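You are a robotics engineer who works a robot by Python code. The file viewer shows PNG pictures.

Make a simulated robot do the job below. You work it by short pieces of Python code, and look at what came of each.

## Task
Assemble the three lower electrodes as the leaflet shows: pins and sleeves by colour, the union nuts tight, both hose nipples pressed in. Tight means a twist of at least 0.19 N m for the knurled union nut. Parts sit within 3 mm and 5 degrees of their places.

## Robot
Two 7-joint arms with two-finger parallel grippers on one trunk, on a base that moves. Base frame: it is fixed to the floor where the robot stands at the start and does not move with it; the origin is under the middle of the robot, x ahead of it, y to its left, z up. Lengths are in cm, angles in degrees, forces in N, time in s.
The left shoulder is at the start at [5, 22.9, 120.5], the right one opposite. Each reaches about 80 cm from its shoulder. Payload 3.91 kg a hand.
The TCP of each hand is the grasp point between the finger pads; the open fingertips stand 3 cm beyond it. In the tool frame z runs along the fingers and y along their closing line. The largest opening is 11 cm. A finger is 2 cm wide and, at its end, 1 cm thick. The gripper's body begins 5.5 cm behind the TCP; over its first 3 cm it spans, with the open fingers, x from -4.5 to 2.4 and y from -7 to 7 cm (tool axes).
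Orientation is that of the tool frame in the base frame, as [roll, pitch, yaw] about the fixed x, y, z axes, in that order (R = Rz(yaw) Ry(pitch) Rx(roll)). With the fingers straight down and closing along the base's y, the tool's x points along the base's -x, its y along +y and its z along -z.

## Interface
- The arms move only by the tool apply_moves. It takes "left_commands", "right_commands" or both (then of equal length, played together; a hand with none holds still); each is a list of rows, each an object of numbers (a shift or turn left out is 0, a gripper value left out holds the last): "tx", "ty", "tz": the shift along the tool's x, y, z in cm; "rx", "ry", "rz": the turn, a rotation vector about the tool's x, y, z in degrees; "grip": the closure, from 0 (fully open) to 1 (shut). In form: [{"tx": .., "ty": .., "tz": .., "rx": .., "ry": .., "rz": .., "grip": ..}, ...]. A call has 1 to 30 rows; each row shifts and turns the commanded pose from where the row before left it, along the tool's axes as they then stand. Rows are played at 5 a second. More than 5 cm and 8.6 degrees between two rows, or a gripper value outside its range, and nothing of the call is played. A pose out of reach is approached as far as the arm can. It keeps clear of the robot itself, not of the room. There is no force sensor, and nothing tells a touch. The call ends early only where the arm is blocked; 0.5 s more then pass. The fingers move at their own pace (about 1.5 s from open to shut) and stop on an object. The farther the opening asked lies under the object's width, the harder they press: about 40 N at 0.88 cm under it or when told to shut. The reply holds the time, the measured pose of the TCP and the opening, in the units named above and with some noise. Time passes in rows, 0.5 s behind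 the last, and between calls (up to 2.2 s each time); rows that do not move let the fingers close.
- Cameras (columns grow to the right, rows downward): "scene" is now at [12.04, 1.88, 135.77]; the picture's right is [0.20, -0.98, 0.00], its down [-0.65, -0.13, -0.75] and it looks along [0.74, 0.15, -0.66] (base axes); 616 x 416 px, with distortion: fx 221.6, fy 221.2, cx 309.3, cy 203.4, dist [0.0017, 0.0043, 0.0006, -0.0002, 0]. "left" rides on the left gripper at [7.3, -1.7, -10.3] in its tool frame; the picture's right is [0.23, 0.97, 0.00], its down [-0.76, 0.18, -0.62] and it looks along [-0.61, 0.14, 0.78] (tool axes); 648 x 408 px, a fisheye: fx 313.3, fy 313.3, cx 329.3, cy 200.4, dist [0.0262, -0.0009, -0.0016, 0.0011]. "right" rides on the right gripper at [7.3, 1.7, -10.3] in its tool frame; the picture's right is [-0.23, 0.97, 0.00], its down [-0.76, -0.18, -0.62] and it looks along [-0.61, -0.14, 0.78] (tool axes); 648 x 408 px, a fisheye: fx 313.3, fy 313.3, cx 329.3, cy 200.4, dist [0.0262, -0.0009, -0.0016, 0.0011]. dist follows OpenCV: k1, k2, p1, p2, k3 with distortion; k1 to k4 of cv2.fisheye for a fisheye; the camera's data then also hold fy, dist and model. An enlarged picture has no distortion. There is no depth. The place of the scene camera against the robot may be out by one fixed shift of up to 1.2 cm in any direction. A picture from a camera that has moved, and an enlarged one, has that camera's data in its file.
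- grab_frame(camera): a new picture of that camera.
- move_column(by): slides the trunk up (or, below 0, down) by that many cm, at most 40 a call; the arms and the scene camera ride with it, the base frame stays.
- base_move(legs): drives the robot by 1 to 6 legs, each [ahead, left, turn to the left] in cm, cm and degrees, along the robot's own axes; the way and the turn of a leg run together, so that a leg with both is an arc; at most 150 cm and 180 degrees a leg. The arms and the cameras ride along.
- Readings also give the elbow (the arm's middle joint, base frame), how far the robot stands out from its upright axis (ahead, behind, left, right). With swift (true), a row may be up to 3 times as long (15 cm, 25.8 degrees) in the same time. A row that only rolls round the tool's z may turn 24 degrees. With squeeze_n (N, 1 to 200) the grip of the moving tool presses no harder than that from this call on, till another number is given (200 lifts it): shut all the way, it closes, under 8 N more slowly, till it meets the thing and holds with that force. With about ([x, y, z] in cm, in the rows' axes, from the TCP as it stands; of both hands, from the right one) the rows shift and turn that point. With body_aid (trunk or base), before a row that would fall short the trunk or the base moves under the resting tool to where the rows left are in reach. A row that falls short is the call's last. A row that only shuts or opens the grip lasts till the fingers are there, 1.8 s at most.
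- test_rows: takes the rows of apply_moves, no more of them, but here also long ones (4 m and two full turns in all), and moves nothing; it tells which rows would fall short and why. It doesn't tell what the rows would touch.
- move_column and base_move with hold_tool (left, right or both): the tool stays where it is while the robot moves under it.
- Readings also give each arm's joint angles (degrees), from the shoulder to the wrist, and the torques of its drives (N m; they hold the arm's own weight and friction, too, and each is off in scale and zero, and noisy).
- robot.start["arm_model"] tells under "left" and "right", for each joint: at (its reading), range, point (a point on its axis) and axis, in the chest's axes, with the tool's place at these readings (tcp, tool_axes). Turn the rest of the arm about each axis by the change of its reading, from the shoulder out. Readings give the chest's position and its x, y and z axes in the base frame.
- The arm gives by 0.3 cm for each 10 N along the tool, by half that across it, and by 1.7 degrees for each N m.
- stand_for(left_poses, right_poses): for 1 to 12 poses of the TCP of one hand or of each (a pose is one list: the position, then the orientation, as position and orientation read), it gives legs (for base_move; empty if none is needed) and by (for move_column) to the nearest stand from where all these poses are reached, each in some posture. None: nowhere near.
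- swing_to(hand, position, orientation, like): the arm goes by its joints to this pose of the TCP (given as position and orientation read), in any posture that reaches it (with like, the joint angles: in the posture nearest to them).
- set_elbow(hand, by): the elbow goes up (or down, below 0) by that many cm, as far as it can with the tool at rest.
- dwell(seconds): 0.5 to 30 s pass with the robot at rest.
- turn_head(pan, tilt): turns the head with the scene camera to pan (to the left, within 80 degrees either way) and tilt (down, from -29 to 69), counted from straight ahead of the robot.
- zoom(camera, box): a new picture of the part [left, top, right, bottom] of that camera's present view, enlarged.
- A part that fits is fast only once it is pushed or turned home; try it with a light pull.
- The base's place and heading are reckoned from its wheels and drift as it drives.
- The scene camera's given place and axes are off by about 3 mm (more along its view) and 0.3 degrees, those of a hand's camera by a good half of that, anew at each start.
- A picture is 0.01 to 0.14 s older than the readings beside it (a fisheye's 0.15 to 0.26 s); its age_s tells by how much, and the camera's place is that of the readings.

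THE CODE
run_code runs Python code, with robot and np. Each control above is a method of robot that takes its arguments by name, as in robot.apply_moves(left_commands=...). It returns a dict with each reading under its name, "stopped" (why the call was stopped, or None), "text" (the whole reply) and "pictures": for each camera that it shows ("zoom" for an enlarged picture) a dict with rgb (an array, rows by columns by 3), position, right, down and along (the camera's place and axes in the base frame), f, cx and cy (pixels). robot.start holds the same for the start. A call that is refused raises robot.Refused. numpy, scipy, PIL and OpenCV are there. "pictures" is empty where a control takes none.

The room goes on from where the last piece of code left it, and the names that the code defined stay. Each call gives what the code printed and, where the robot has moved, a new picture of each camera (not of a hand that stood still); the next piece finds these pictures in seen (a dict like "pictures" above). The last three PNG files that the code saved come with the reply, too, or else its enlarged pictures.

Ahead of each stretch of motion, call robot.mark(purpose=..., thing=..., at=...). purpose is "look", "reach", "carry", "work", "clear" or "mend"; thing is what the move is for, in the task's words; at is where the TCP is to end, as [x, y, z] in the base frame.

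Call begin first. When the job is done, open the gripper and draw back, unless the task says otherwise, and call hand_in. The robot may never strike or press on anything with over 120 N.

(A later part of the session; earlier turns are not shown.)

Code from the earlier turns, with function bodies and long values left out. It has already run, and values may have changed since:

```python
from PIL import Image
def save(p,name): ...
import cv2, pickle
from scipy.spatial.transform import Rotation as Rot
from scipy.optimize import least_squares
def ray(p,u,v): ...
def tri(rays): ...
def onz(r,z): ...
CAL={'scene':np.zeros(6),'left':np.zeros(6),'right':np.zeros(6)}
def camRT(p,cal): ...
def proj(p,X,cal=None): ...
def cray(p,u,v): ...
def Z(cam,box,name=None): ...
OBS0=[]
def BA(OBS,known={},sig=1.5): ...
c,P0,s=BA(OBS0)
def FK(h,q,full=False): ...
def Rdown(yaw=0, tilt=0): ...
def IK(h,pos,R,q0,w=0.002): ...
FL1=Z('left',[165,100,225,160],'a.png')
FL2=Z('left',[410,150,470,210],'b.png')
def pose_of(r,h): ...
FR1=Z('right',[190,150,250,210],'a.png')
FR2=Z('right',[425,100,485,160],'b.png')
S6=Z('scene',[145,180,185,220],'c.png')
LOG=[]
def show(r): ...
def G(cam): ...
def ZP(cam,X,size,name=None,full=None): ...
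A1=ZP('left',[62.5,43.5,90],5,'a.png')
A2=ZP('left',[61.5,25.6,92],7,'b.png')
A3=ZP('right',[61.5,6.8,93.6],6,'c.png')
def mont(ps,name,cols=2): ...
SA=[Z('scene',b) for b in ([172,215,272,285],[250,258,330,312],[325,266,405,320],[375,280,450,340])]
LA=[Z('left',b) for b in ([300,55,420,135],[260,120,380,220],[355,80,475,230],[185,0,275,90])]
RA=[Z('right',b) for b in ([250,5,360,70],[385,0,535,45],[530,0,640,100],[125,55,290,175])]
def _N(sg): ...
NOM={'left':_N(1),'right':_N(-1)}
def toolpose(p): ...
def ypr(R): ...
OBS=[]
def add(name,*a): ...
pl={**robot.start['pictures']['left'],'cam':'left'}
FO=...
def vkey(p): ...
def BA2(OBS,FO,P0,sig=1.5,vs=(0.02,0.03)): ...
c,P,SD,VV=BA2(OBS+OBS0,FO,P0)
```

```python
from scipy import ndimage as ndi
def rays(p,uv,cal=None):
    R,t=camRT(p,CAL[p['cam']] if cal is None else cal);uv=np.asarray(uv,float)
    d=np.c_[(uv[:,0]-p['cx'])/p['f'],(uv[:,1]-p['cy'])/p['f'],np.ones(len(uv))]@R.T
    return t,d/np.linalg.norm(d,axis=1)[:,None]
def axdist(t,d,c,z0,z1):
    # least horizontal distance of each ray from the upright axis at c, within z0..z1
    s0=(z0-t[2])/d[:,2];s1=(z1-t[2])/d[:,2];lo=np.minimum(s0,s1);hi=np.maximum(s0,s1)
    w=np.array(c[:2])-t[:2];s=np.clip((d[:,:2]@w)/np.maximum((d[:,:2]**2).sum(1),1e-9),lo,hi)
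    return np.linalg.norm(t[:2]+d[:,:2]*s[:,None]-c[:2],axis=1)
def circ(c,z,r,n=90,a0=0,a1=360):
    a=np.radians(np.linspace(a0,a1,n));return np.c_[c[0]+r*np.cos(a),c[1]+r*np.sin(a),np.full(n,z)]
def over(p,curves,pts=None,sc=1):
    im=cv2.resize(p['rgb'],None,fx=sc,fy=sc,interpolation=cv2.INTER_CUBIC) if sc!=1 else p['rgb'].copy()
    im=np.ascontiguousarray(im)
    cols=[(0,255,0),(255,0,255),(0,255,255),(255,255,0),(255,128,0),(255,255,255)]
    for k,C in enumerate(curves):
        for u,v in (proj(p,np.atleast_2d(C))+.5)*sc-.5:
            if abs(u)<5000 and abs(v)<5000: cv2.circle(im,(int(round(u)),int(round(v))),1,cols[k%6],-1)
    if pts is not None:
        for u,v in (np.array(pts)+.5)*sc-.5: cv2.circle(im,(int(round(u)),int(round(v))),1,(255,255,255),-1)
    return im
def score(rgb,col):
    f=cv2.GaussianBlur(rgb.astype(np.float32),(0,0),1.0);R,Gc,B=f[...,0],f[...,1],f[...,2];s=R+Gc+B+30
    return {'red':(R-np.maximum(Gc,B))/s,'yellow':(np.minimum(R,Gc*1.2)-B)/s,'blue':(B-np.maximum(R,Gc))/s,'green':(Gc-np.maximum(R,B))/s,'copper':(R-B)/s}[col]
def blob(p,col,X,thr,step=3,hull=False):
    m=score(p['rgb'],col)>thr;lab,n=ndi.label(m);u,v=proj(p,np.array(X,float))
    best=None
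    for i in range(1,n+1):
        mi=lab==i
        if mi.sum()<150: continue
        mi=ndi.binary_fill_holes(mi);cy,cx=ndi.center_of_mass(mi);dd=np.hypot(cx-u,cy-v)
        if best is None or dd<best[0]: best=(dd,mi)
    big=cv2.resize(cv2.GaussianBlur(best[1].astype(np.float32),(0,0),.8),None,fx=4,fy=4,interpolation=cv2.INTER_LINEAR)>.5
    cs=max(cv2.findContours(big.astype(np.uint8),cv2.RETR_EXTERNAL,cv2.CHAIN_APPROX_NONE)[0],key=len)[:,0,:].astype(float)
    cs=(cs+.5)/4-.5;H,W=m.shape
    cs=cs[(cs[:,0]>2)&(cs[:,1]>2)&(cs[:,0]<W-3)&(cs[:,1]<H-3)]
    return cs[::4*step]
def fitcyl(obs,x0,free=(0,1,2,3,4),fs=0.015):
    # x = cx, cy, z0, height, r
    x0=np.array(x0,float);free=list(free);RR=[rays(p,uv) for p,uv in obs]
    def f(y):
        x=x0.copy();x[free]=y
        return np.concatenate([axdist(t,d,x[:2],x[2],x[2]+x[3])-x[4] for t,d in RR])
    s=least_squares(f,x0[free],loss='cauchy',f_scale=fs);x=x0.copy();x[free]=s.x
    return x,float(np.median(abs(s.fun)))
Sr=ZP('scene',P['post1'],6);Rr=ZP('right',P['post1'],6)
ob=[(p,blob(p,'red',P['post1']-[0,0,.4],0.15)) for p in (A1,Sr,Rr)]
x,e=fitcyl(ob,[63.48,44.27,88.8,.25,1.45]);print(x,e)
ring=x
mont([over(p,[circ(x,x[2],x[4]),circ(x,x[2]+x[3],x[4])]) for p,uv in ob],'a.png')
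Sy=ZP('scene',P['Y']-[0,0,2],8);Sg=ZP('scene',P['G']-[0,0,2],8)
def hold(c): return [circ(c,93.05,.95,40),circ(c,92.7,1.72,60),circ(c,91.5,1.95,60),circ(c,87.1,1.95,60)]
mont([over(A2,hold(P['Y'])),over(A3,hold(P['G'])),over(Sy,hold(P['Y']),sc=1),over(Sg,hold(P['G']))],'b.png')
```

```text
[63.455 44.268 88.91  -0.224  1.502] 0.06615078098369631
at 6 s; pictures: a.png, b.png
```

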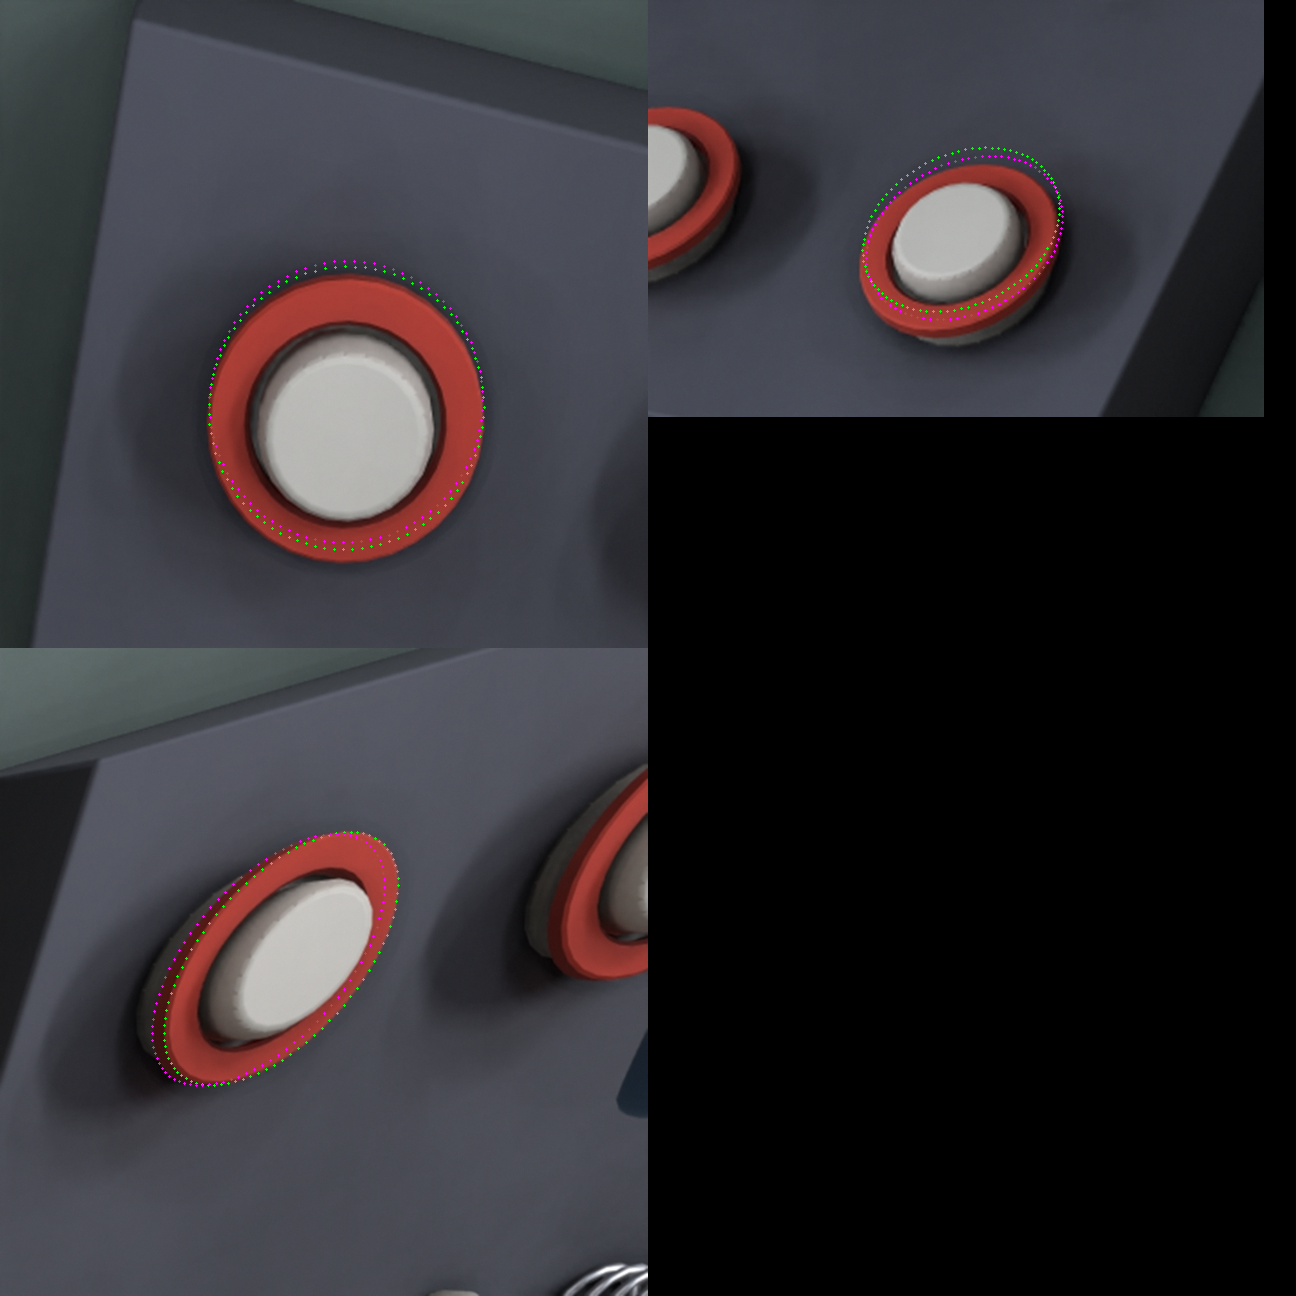

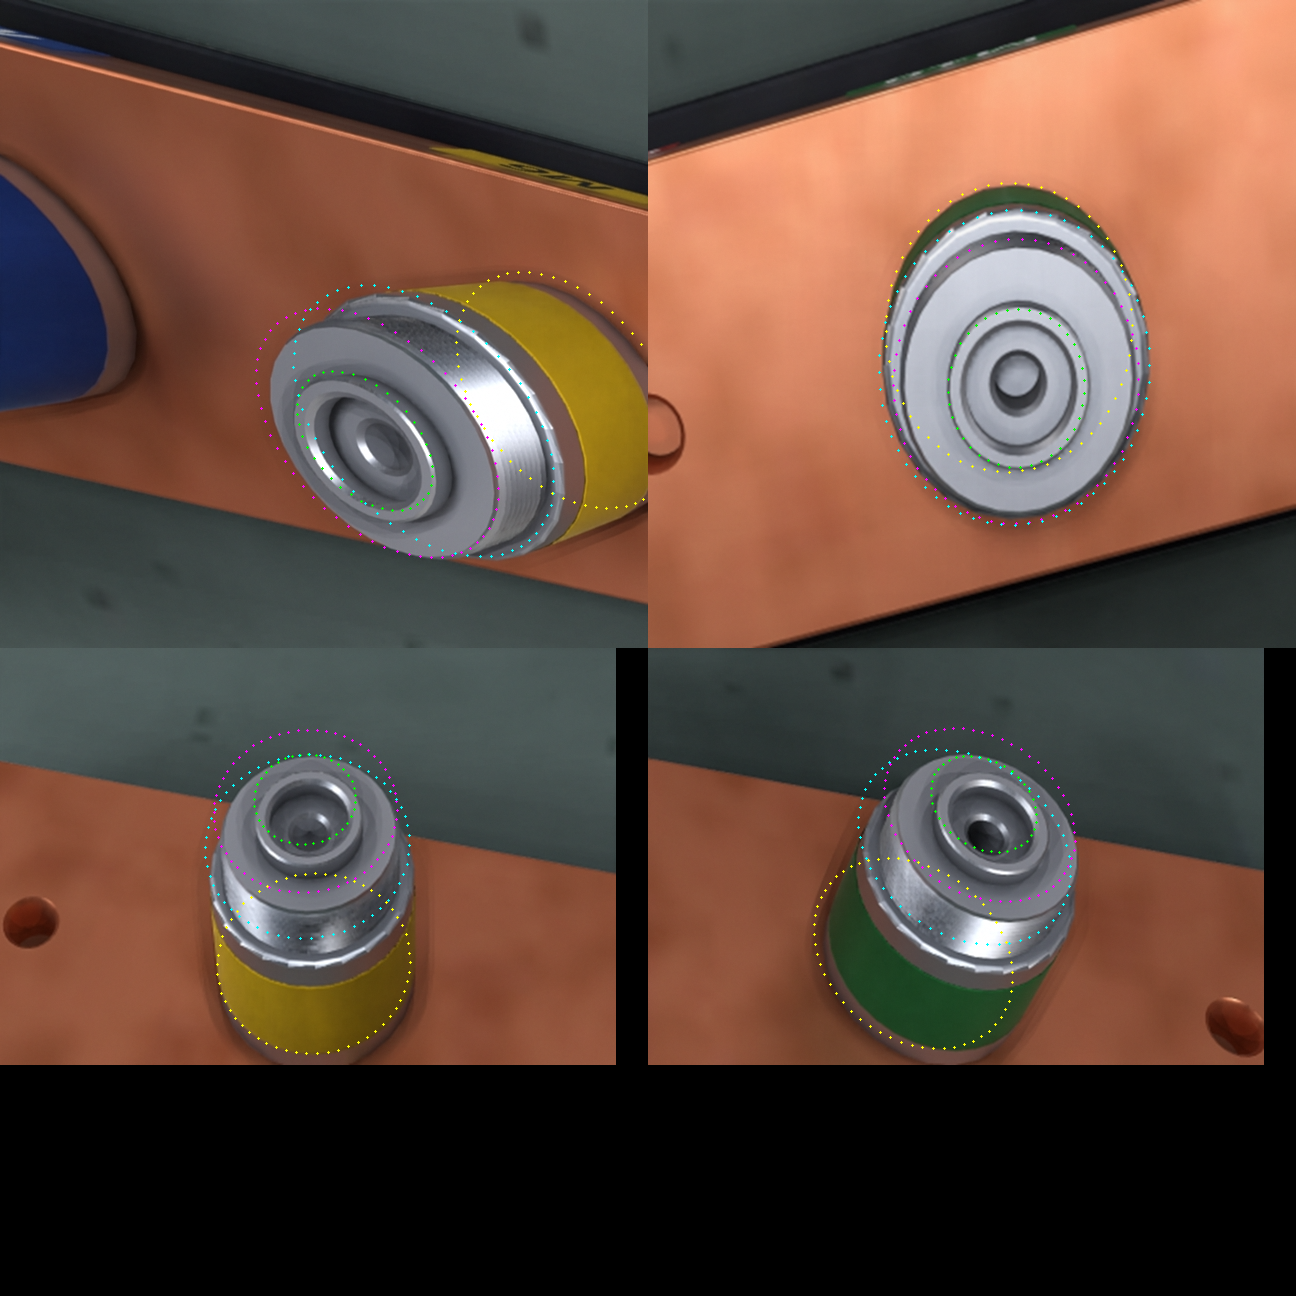

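```python
for k,v in VV.items(): print(k,v[:3],np.degrees(v[3:]))
r=robot.dwell(seconds=1.0);print(r['text'])
for h in ('left','right'):
    t,R=toolpose(G(h));print(h,t,ypr(R))
p=G('scene');print(p['position'],p['along'],p['right'])
Sy2=ZP('scene',P['Y']-[0,0,2],8);A12=ZP('left',[62.5,43.5,90],5)
mont([over(Sy2,hold(P['Y'])),over(A12,[circ(ring,88.9,1.5)])],'a.png')
```

```text
('left', np.float64(26.0), np.float64(23.39), np.float64(125.09)) [-0.001  0.003  0.001] [-0.009  0.001  0.002]
('left', np.float64(55.63), np.float64(41.65), np.float64(116.28)) [ 0.002 -0.081 -0.006] [ 0.022 -0.006  0.012]
('right', np.float64(33.06), np.float64(-8.37), np.float64(132.2)) [0.101 0.002 0.034] [-0.006  0.016  0.012]
('right', np.float64(57.24), np.float64(7.48), np.float64(131.97)) [-0.019  0.017 -0.017] [-0.008 -0.018 -0.002]
('scene', np.float64(12.04), np.float64(1.88), np.float64(135.77)) [ 0.014  0.013 -0.08 ] [-0.092  0.042 -0.002]
('scene', np.float64(36.25), np.float64(17.77), np.float64(135.63)) [-0.015 -0.014  0.093] [ 0.28  -0.055  0.003]
clock: 7.3
left_position: [62.57, 43.24, 106.06]
left_orientation: [-179.9, -0.2, 179.9]
left_opening: 10.99
left_joint angles: [101.8, 66.0, -94.6, 119.6, 97.3, -93.0, 53.5]
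left_joint torques: [9.19, -1.02, 5.31, -0.26, -0.08, 0.01, -0.04]
left_elbow: [43.3, 66.43, 123.39]
right_position: [64.45, 5.6, 121.9]
right_orientation: [179.9, 0.0, 179.8]
right_opening: 11.01
right_joint angles: [127.3, 30.3, -99.3, 98.4, -57.0, 95.4, -112.8]
right_joint torques: [10.72, -0.33, 5.6, -2.88, -0.01, -0.03, -0.03]
right_elbow: [51.27, -21.21, 136.78]
trunk travel left (down, up): [-42.4, 7.9]
robot x, y, heading: [24.13, 15.56, -0.3]
stands out: [44.9, 29.5, 56.7, 43.1]
chest position: [24.05, 15.9, 120.41]
chest axes: [[1.0, -0.0016, 0.0001], [0.0016, 1.0, 0.0001], [-0.0001, -0.0001, 1.0]]
head pan, tilt: [11.6, 41.4]
left [ 62.65   43.211 106.066] [-0.101  0.084 -0.164]
right [ 64.193   5.64  121.85 ] [ 0.047  0.07  -0.148]
[ 36.08  17.66 135.66] [ 0.735  0.15  -0.661] [ 0.2  -0.98  0.  ]
at 7 s; pictures: scene, a.png
```

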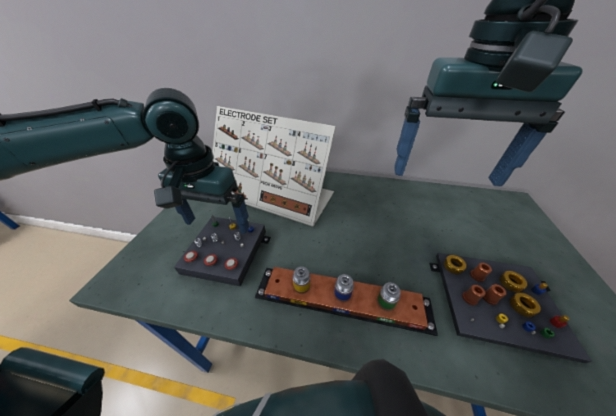

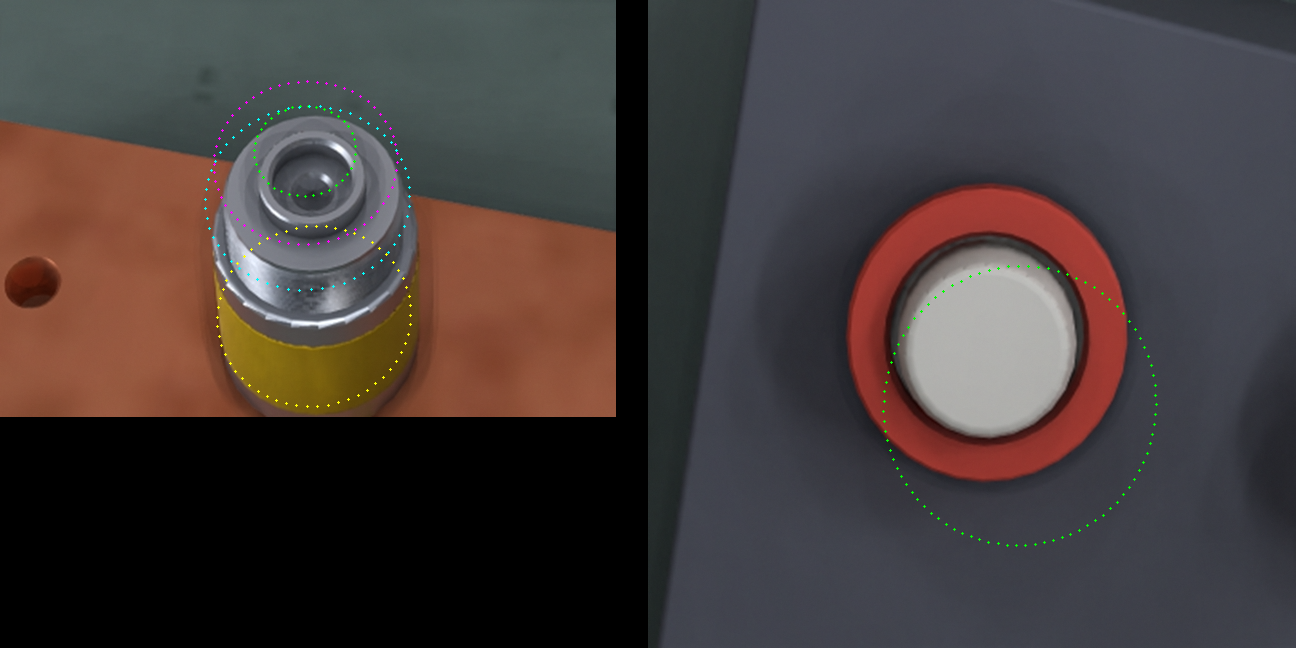

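```python
def track(po,uv,pn,w=22,rad=130,guess=None):
    A=cv2.copyMakeBorder(po['rgb'],w,w,w,w,cv2.BORDER_REPLICATE);B=cv2.copyMakeBorder(pn['rgb'],w,w,w,w,cv2.BORDER_REPLICATE)
    u,v=int(round(uv[0])),int(round(uv[1]));T=A[v:v+2*w+1,u:u+2*w+1]
    M=cv2.matchTemplate(B,T,cv2.TM_CCOEFF_NORMED);g=uv if guess is None else guess
    yy,xx=np.mgrid[:M.shape[0],:M.shape[1]];M2=np.where(np.hypot(xx-g[0],yy-g[1])<rad,M,-1)
    y,x=np.unravel_index(M2.argmax(),M.shape)
    if not(0<x<M.shape[1]-1 and 0<y<M.shape[0]-1): return np.array([x,y],float),-1
    dx=.5*(M[y,x-1]-M[y,x+1])/(M[y,x-1]-2*M[y,x]+M[y,x+1]);dy=.5*(M[y-1,x]-M[y+1,x])/(M[y-1,x]-2*M[y,x]+M[y+1,x])
    return np.array([x+dx+uv[0]-u,y+dy+uv[1]-v]),M[y,x]
SB=[Z('scene',b) for b in ([172,215,272,285],[250,258,330,312],[325,266,405,320],[375,280,450,340])]
LB=[Z('left',b) for b in ([300,55,420,135],[260,120,380,220],[355,80,475,230],[185,0,275,90])]
RB=[Z('right',b) for b in ([250,5,360,70],[385,0,535,45],[530,0,640,100],[125,55,290,175])]
mp={id(a):b for a,b in zip(SA+LA+RA,SB+LB+RB)}
OBSa=OBS;OBS=[]
for n,p,uv in OBSa:
    if id(p) in mp:
        pn=mp[id(p)]
        sh={'scene':np.zeros(3),'left':np.array([-.75,-.3,0]),'right':np.array([-.75,-.3,0])}[p['cam']]
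        g=proj(pn,P[n]+sh)-proj(p,P[n])+uv
        w=int(np.clip(p['f']/35,12,60)) if n[:4] in('post',) or n in 'YBG' else 20
        u,sc=track(p,uv,pn,w=w,rad=45,guess=g)
        print(n,p['cam'],uv,np.round(u,1),round(float(sc),2),end=' | ')
        if sc>0.8: OBS.append((n,pn,u))
print()
c,P,SD,VV=BA2(OBS+OBS0,FO,P)
for k,v in VV.items(): print(k,v[:3],np.degrees(v[3:]))
for k in P: print(k,P[k],SD[k])
CAL.update(c)
```

```text
post1 scene [360. 280.] [360.4 283.1] 1.0 | post1 left [188. 294.] [172.5 247.4] 0.98 | post1 right [293. 460.] [289.8 451.6] 0.99 | post2 scene [237. 257.] [237.4 260.3] 0.99 | post2 left [498. 364.] [487.8 319.1] 0.98 | post2 left [225. 119.] [216.7  83.9] 0.98 | post2 right [369. 439.] [366.2 431.2] 0.96 | post3 scene [119. 234.] [119.5 237.3] 0.99 | post3 left [455. 171.] [450.  137.2] 0.99 | post3 right [448. 416.] [445.6 406.6] 0.99 | tab scene [570. 139.] [570.2 142. ] 0.99 | tab left [ 93. 301.] [ 77.3 268. ] 0.99 | tab right [595. 522.] [587.1 508.1] 0.99 | boltBL scene [142. 104.] [142.4 107.9] 0.98 | boltBL left [457. 533.] [435.2 486.9] 0.98 | boltBL right [554. 273.] [545.  255.2] 0.99 | boltFL scene [ 87. 246.] [ 87.4 250. ] 0.98 | boltFL left [468. 224.] [444.1 168.7] 0.99 | boltFL right [589. 104.] [579.8  83.1] 0.99 | ltFR scene [400. 379.] [400.3 382.2] 1.0 | ltFR left [54. 27.] [27.9 14.4] 0.56 | ltFR right [253. 424.] [249.9 415.2] 1.0 | ltFL scene [ 23. 306.] [ 23.1 309.1] 0.99 | ltFL left [623.  41.] [637.3  15.6] 0.67 | ltFL right [497. 354.] [495.4 344.2] 0.98 | ltBR scene [556.  54.] [556.3  57.3] 0.99 | ltBR left [119. 492.] [103.6 461. ] 0.96 | ltBR right [191. 635.] [187.8 629.7] 0.99 | pinY scene [352.  11.] [352.4  14.2] 0.96 | pinY left [549. 585.] [537.  551.4] 0.97 | pinY left [ 85. 596.] [ 76.1 571.3] 0.95 |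 pinY right [325. 598.] [322.1 591.7] 0.99 | pinB scene [463.  28.] [463.   30.7] 0.97 | pinB left [268. 538.] [252.4 503.5] 0.96 | pinB right [262. 612.] [258.9 605.8] 0.98 | pinG left [283. 628.] [276.5 603.9] 0.94 | pinG right [392. 582.] [389.1 575.6] 0.98 | peg1 scene [427. 173.] [427.3 176.2] 0.99 | peg1 left [116. 594.] [101.7 556.6] 0.99 | peg1 left [334. 184.] [318.7 144.3] 0.99 | peg2 scene [314. 154.] [314.5 157.3] 0.99 | peg2 left [619. 241.] [607.6 202.7] 0.99 | peg2 left [136. 341.] [127.6 312.7] 0.99 | peg3 scene [204. 135.] [204.6 138.2] 0.98 | peg3 left [338. 381.] [332.  353.7] 1.0 | IN scene [209. 171.] [209.4 174.9] 0.99 | IN left [245. 355.] [218.6 304.5] 0.99 | IN right [496. 218.] [486.2 199. ] 0.99 | OUT scene [323. 186.] [323.6 189.4] 0.99 | OUT right [276. 321.] [251.7 295.2] 0.99 | Y scene [393. 103.] [393.4 106.7] 0.98 | Y right [405. 265.] [394.  244.1] 0.99 | B scene [156. 102.] [156.5 105.5] 0.98 | B right [112. 347.] [ 99. 328.] 0.98 | G scene [519. 171.] [519.7 174.7] 0.98 | G scene [168.  56.] [168.3  59.1] 0.99 | G right [519. 295.] [493.5 264.8] 0.93 | barFL scene [111. 265.] [111.4 269.2] 0.99 | barFL left [368. 140.] [340.8  79.4] 1.0 | barFL right [576.  78.] [566.5  56.7] 0.98 | barBL scene [186.  65.] [186.4  69. ] 1.0 | barBL left [366. 591.] [343.2 547. ] 0.99 | barBL right [531. 315.] [521.8 297.9] 1.0 | barFR scene [409. 318.] [409.6 321.5] 0.98 | barFR right [151. 179.] [124.1 150.1] 1.0 | barBR scene [372.  94.] [372.6  97.2] 1.0 | barBR right [244. 490.] [220.6 466.4] 1.0 | boltBR scene [405. 148.] [405.6 151.3] 0.98 | boltBR right [190. 451.] [166.3 427.1] 0.98 | boltFR scene [434. 310.] [434.6 313.4] 0.98 | boltFR right [122. 235.] [ 96.  207.5] 0.97 | nutA right [519. 430.] [505.9 419.2] 0.99 | nutB right [284. 443.] [269.8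 433.1] 0.99 | nutC right [224. 340.] [208.5 329.4] 0.99 | capA right [402. 441.] [388.  430.2] 0.99 | capB right [408. 297.] [392.5 284.2] 0.99 | capC right [332. 340.] [316.5 328.1] 0.99 | slY right [294. 224.] [277.6 210.8] 0.99 | slB right [198. 235.] [180.9 222. ] 0.99 | slG right [136. 237.] [118.4 223.9] 0.98 | nipR right [ 93. 324.] [ 75.4 312. ] 0.99 | nipB right [187. 456.] [172. 446.] 0.99 | tabL right [599. 392.] [587.  381.4] 0.99 | cFL right [441.  58.] [424.8  42.4] 0.99 | 
scene [-0.619 -0.557 -0.118] [-0.026 -0.436  0.074] +- [0.115 0.094 0.095] [0.113 0.119 0.081]
left [ 0.286 -0.134  0.063] [-0.023 -0.21   0.148] +- [0.039 0.046 0.11 ] [0.109 0.123 0.074]
right [-0.064 -0.161 -0.28 ] [-0.407 -0.12   0.002] +- [0.029 0.047 0.115] [0.124 0.091 0.06 ]
old [0.249 0.172 0.012] [-0.009 -0.005  0.102] finger [-0.019  0.058 -0.004] rms 0.5836559986784907 fing res [-0.5  2.2  1.2  1.8  0.  -1.  -0.6 -1.6 -0.4  1.3 -0.4  0.2 -0.2 -3.4  0.  -0.7 -0.8 -0.9 -0.3  0.1]
('left', np.float64(26.0), np.float64(23.39), np.float64(125.09)) [-0.008  0.003 -0.002] [-0.01  -0.017  0.004]
('left', np.float64(55.41), np.float64(41.53), np.float64(116.41)) [ 0.011 -0.019 -0.005] [0.015 0.01  0.009]
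('right', np.float64(33.06), np.float64(-8.37), np.float64(132.2)) [ 0.011 -0.007 -0.   ] [0.02  0.016 0.004]
('right', np.float64(56.96), np.float64(7.37), np.float64(132.19)) [-0.004  0.033  0.004] [-0.102 -0.015  0.004]
('scene', np.float64(12.04), np.float64(1.88), np.float64(135.77)) [ 0.004  0.002 -0.   ] [-0.006  0.003 -0.011]
('scene', np.float64(36.08), np.float64(17.66), np.float64(135.66)) [-0.001 -0.     0.002] [0.003 0.001 0.009]
B [61.448 16.142 93.404] [0.093 0.054 0.167]
G [61.539  6.652 93.277] [0.089 0.05  0.185]
IN [61.502 31.706 87.487] [0.077 0.049 0.135]
OUT [61.517  0.684 87.514] [0.101 0.061 0.2  ]
Y [61.369 25.628 93.495] [0.092 0.065 0.162]
barBL [64.985 33.662 87.362] [0.081 0.05  0.143]
barBR [65.001 -1.33  87.426] [0.118 0.076 0.247]
barFL [58.037 33.645 87.417] [0.073 0.048 0.133]
barFR [58.061 -1.29  87.394] [0.097 0.067 0.219]
boltBL [63.952 34.975 86.129] [0.081 0.051 0.143]
boltBR [64.024 -2.63  86.105] [0.114 0.074 0.232]
boltFL [58.967 34.96  86.18 ] [0.076 0.051 0.14 ]
boltFR [59.037 -2.62  86.051] [0.101 0.069 0.209]
cFL [58.605 -7.801 86.499] [0.114 0.091 0.214]
cFR [ 58.531 -29.623  86.614] [0.166 0.19  0.275]
capA [ 72.737 -15.414  90.767] [0.169 0.114 0.238]
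capB [ 66.388 -11.867  90.747] [0.134 0.094 0.219]
capC [ 67.423 -16.215  90.633] [0.139 0.11  0.216]
ltBR [77.303 40.771 88.518] [0.113 0.062 0.152]
ltFL [59.542 57.792 88.078] [0.108 0.198 0.223]
ltFR [59.611 40.815 88.185] [0.102 0.09  0.174]
nipB [ 71.43  -27.175  89.69 ] [0.187 0.168 0.26 ]
nipR [ 64.466 -27.21   89.657] [0.153 0.153 0.24 ]
nutA [ 74.246 -10.36   89.101] [0.231 0.129 0.302]
nutB [ 72.221 -22.298  88.853] [0.175 0.142 0.253]
nutC [ 66.706 -22.141  88.835] [0.154 0.136 0.241]
peg1 [68.837 43.744 88.91 ] [0.118 0.056 0.211]
peg2 [68.826 49.263 88.883] [0.143 0.095 0.262]
peg3 [68.749 54.734 88.98 ] [0.205 0.201 0.371]
pinB [74.412 43.728 92.661] [0.103 0.058 0.141]
pinG [74.395 54.737 92.504] [0.151 0.125 0.195]
pinY [74.448 49.25  92.544] [0.133 0.077 0.173]
post1 [62.672 43.713 89.689] [0.077 0.052 0.137]
post2 [62.646 49.216 89.691] [0.075 0.062 0.141]
post3 [62.606 54.663 89.751] [0.084 0.098 0.162]
slB [ 62.32  -21.151  87.879] [0.131 0.123 0.228]
slG [ 61.726 -24.013  87.824] [0.134 0.133 0.236]
slY [ 62.875 -16.591  87.834] [0.133 0.111 0.223]
tab [74.481 39.483 85.662] [0.101 0.062 0.15 ]
tabL [74.497 -6.581 85.769] [0.188 0.097 0.275]
tabR [ 75.259 -31.409  85.038] [0.637 0.372 0.654]
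at 7 s; pictures: 092_zoom.png, 093_zoom.png, 094_zoom.png
```

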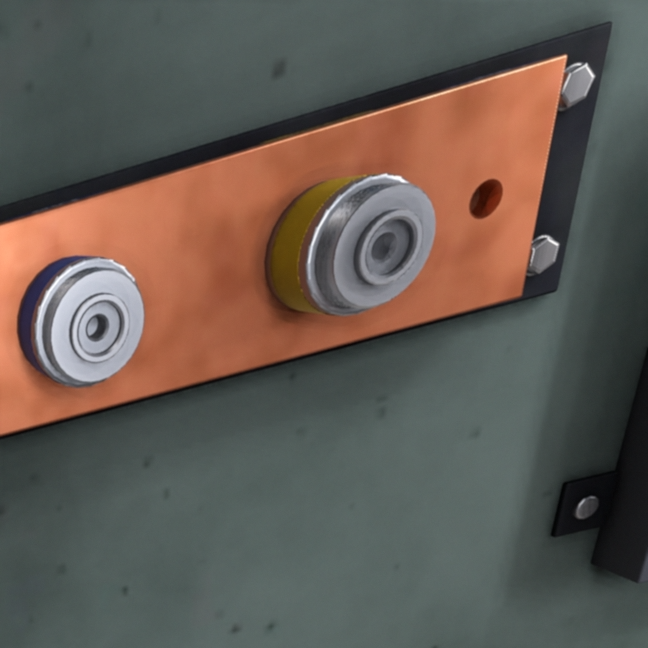

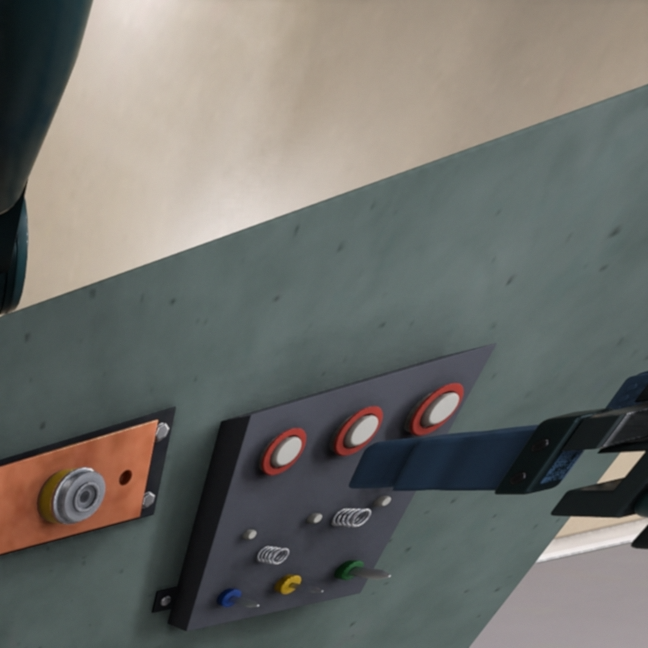

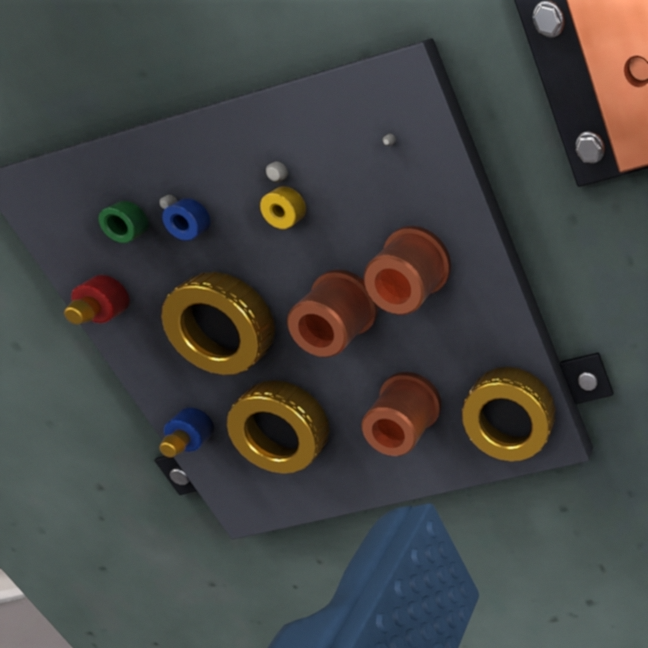

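```python
VC=dict(VV)
def camRT(p,cal):
    R=np.array([p['right'],p['down'],p['along']],float).T
    U,_,Vt=np.linalg.svd(R);R=U@Vt
    return R@Rot.from_rotvec(cal[3:6]).as_matrix(), np.array(p['position'],float)+R@cal[:3]
def calof(p): return CAL[p['cam']]+VC.get(vkey(p),0)
_proj=proj
def proj(p,X,cal=None): return _proj(p,X,calof(p) if cal is None else cal)
def rays(p,uv,cal=None):
    R,t=camRT(p,calof(p) if cal is None else cal);uv=np.atleast_2d(np.asarray(uv,float))
    d=np.c_[(uv[:,0]-p['cx'])/p['f'],(uv[:,1]-p['cy'])/p['f'],np.ones(len(uv))]@R.T
    return t,d/np.linalg.norm(d,axis=1)[:,None]
def cray(p,u,v):
    t,d=rays(p,[[u,v]]);return t,d[0]
Lr=ZP('left',P['post1'],5);Sr=ZP('scene',P['post1'],6);Rr=ZP('right',P['post1'],6)
ob=[(p,blob(p,'red',P['post1']-[0,0,.4],0.15)) for p in (Lr,Sr,Rr)]
x,e=fitcyl(ob,[62.67,43.7,89.0,.25,1.5]);print(x,e);ring=x
mont([over(p,[circ(x,x[2],x[4]),circ(x,x[2]+x[3],x[4])]) for p,uv in ob],'a.png',3)
Ly=ZP('left',P['Y']-[0,0,1.5],7);Rg=ZP('right',P['G'],6);Sy=ZP('scene',P['Y']-[0,0,2.5],9);Sg=ZP('scene',P['G']-[0,0,2.5],9)
def hold(c): return [circ(c,93.45,.95,40),circ(c,93.0,1.65,60),circ(c,91.6,1.9,60),circ(c,87.45,1.9,60)]
mont([over(Ly,hold(P['Y'])),over(Rg,hold(P['G'])),over(Sy,hold(P['Y'])),over(Sg,hold(P['G']))],'b.png')
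```

```text
[62.682 43.703 89.019  0.201  1.507] 0.011319308396597783
at 7 s; pictures: a.png, b.png
```

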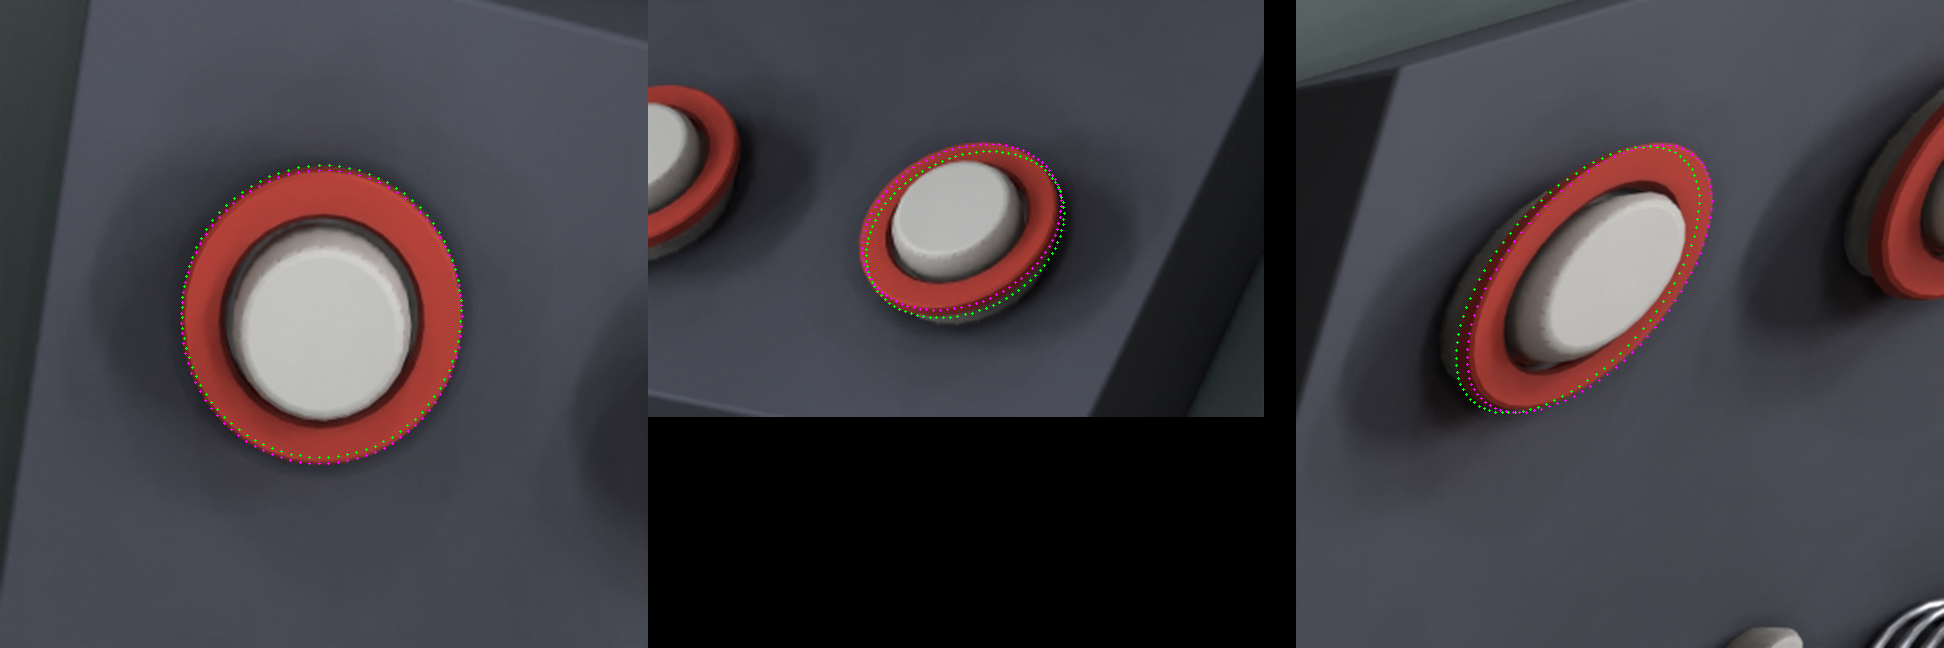

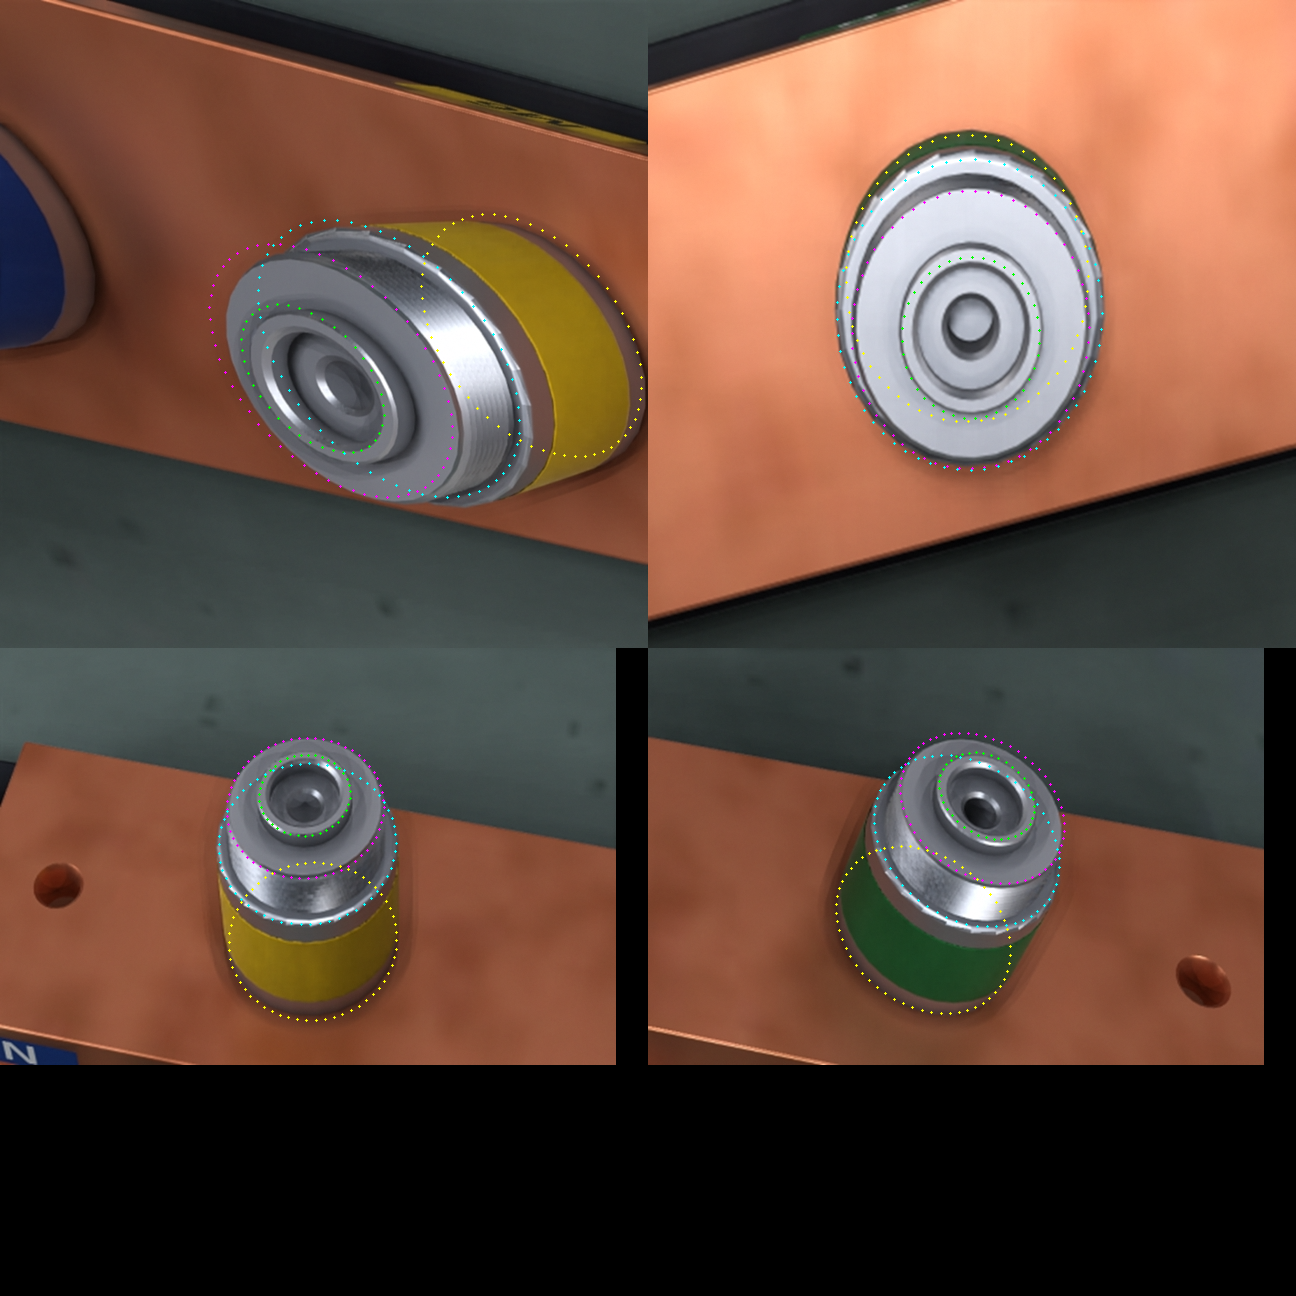

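```python
CMD={'left':[np.array([62.65,43.21,106.07]),0.,0.],'right':[np.array([64.25,5.62,121.87]),0.,0.]}  # position, yaw, grip
def gr(op): return float(np.clip(1-op/11.,0,1))
def plan(h,way,yaw=None,op=None,step=4.0,ystep=8.0,blend=2.0,opspan=(0,1),yspan=(0,1),nmin=1):
    p0,y0,g0=CMD[h];pts=[p0]+[np.array(w,float) for w in way];y1=y0 if yaw is None else yaw;g1=g0 if op is None else gr(op)
    D=[pts[0]]
    for i in range(1,len(pts)-1):
        a,b,c=pts[i-1:i+2];la,lc=np.linalg.norm(b-a),np.linalg.norm(c-b)
        if la<1e-6 or lc<1e-6: continue
        A=b+(a-b)/la*min(blend,la/2);C=b+(c-b)/lc*min(blend,lc/2)
        D+=[(1-s)**2*A+2*s*(1-s)*b+s*s*C for s in np.linspace(0,1,9)]
    D.append(pts[-1]);D=np.array(D);S=np.r_[0,np.cumsum(np.linalg.norm(np.diff(D,axis=0),axis=1))];L=S[-1]
    pure=L<1e-6
    n=int(max(nmin,np.ceil(L/step*1.5),np.ceil(abs(y1-y0)/(23. if pure else ystep)/(yspan[1]-yspan[0])*(1 if pure else 1.5))))
    out=[]
    for k in range(1,n+1):
        u=k/n;s=u if pure else u*u*(3-2*u)
        p=pts[-1] if pure else np.array([np.interp(s*L,S,D[:,j]) for j in range(3)])
        fy=np.clip((s-yspan[0])/(yspan[1]-yspan[0]),0,1);fg=np.clip((s-opspan[0])/(opspan[1]-opspan[0]),0,1)
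        out.append((p,y0+(y1-y0)*fy,g0+(g1-g0)*fg))
    return out
def torows(h,seq):
    p,y,g=CMD[h];rows=[]
    for p1,y1,g1 in seq:
        d=Rdown(y).T@(p1-p);rows.append(dict(tx=float(d[0]),ty=float(d[1]),tz=float(d[2]),rz=float(-(y1-y)),grip=float(g1)));p,y,g=p1,y1,g1
    return rows
LAST={}
def play(left=None,right=None,settle=2,quiet=False,**kw):
    seqs={h:list(s) for h,s in (('left',left),('right',right)) if s is not None}
    n=max(len(s) for s in seqs.values())+settle
    for h in seqs: seqs[h]+=[seqs[h][-1]]*(n-len(seqs[h]))
    for i in range(0,n,30):
        a={h+'_commands':torows(h,s[i:i+30]) for h,s in seqs.items()}
        r=robot.apply_moves(**a,**kw);LOG.append(r)
        for h,s in seqs.items(): CMD[h]=list(s[min(i+30,n)-1])
        if r['stopped']: print('STOPPED',r['text']);break
    LAST.update({k:v for k,v in r.items() if k!='pictures'})
    if not quiet:
        for h in seqs:
            t,R=toolpose(G(h))
            print(h,'t',r['clock'],'cmd',CMD[h][0],round(CMD[h][1],1),'read',r[h+'_position'],r[h+'_orientation'],'cam',t,np.round(np.degrees(Rot.from_matrix(R@Rdown(CMD[h][1]).T).as_rotvec()),2),'open',r[h+'_opening'],'q',r[h+'_joint angles'],'tq',r[h+'_joint torques'],'chest',r['chest position'])
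    return r
sl=plan('left',[[62.68,43.70,94.7]],op=4.2,nmin=8)
sr=plan('right',[[63.2,-12,117],[62.9,-16.6,106]],blend=8)
print(robot.test_rows(left_commands=torows('left',sl+[sl[-1]]*(len(sr)-len(sl))),right_commands=torows('right',sr))['text'])
robot.mark(purpose='reach',thing='O-ring',at=[62.68,43.70,91.9])
r=play(sl,sr)
```

```text
every row is in reach
left t 10.0 cmd [62.68 43.7  94.7 ] 0.0 read [62.68, 43.74, 94.62] [-179.9, -0.5, 179.9] cam [62.783 43.586 94.633] [-0.13  0.34 -0.16] open 4.19 q [88.5, 65.8, -101.8, 118.3, 83.5, -78.9, 53.1] tq [9.14, 0.4, 5.25, 0.73, -0.06, -0.02, -0.04] chest [24.04, 15.76, 120.49]
right t 10.0 cmd [ 62.9 -16.6 106. ] 0.0 read [63.12, -16.38, 106.07] [179.9, 0.0, 179.9] cam [ 62.865 -16.488 106.037] [-0.09 -0.11 -0.17] open 11.01 q [115.0, 71.0, -110.3, 116.3, -81.4, 89.6, -136.1] tq [7.68, -2.83, 5.86, -0.34, -0.08, -0.12, 0.02] chest [24.04, 15.76, 120.49]
at 10 s; pictures: scene, right, left
```

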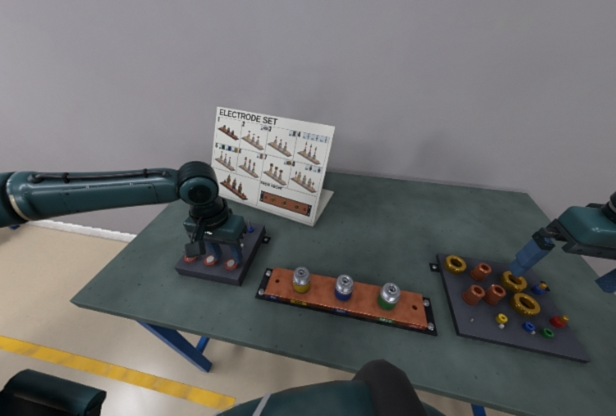

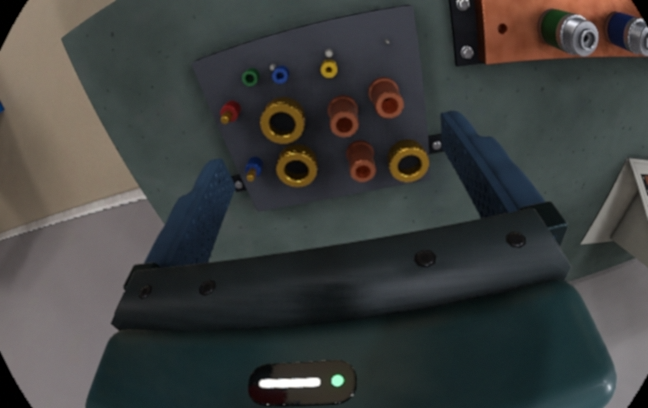

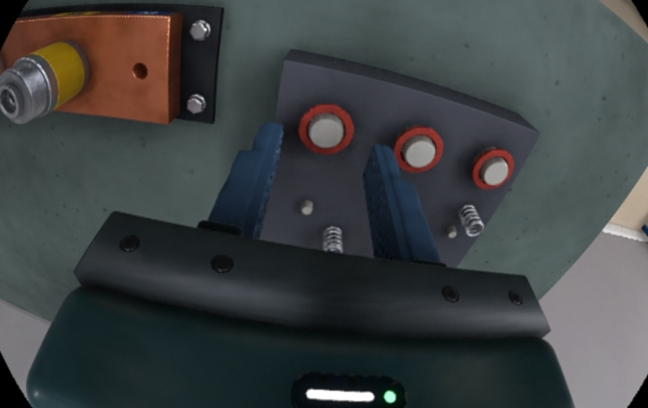

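```python
LC=[Z('left',b) for b in ([250,95,410,175],[120,10,230,125],[385,110,525,245],[0,30,100,130])]
mont(LC,'a.png')
RC=[Z('right',b) for b in ([445,0,535,70],[530,0,648,70],[210,40,345,135],[310,65,445,195])]
mont(RC,'b.png')
SC=[ZP('scene',P['post1']+[0,0,1.5],8),Z('scene',[440,250,520,320]),Z('scene',[485,265,585,350]),ZP('scene',P['B']-[0,0,2.5],9)]
mont(SC,'c.png')
```

```text
at 10 s; pictures: a.png, b.png, c.png
```

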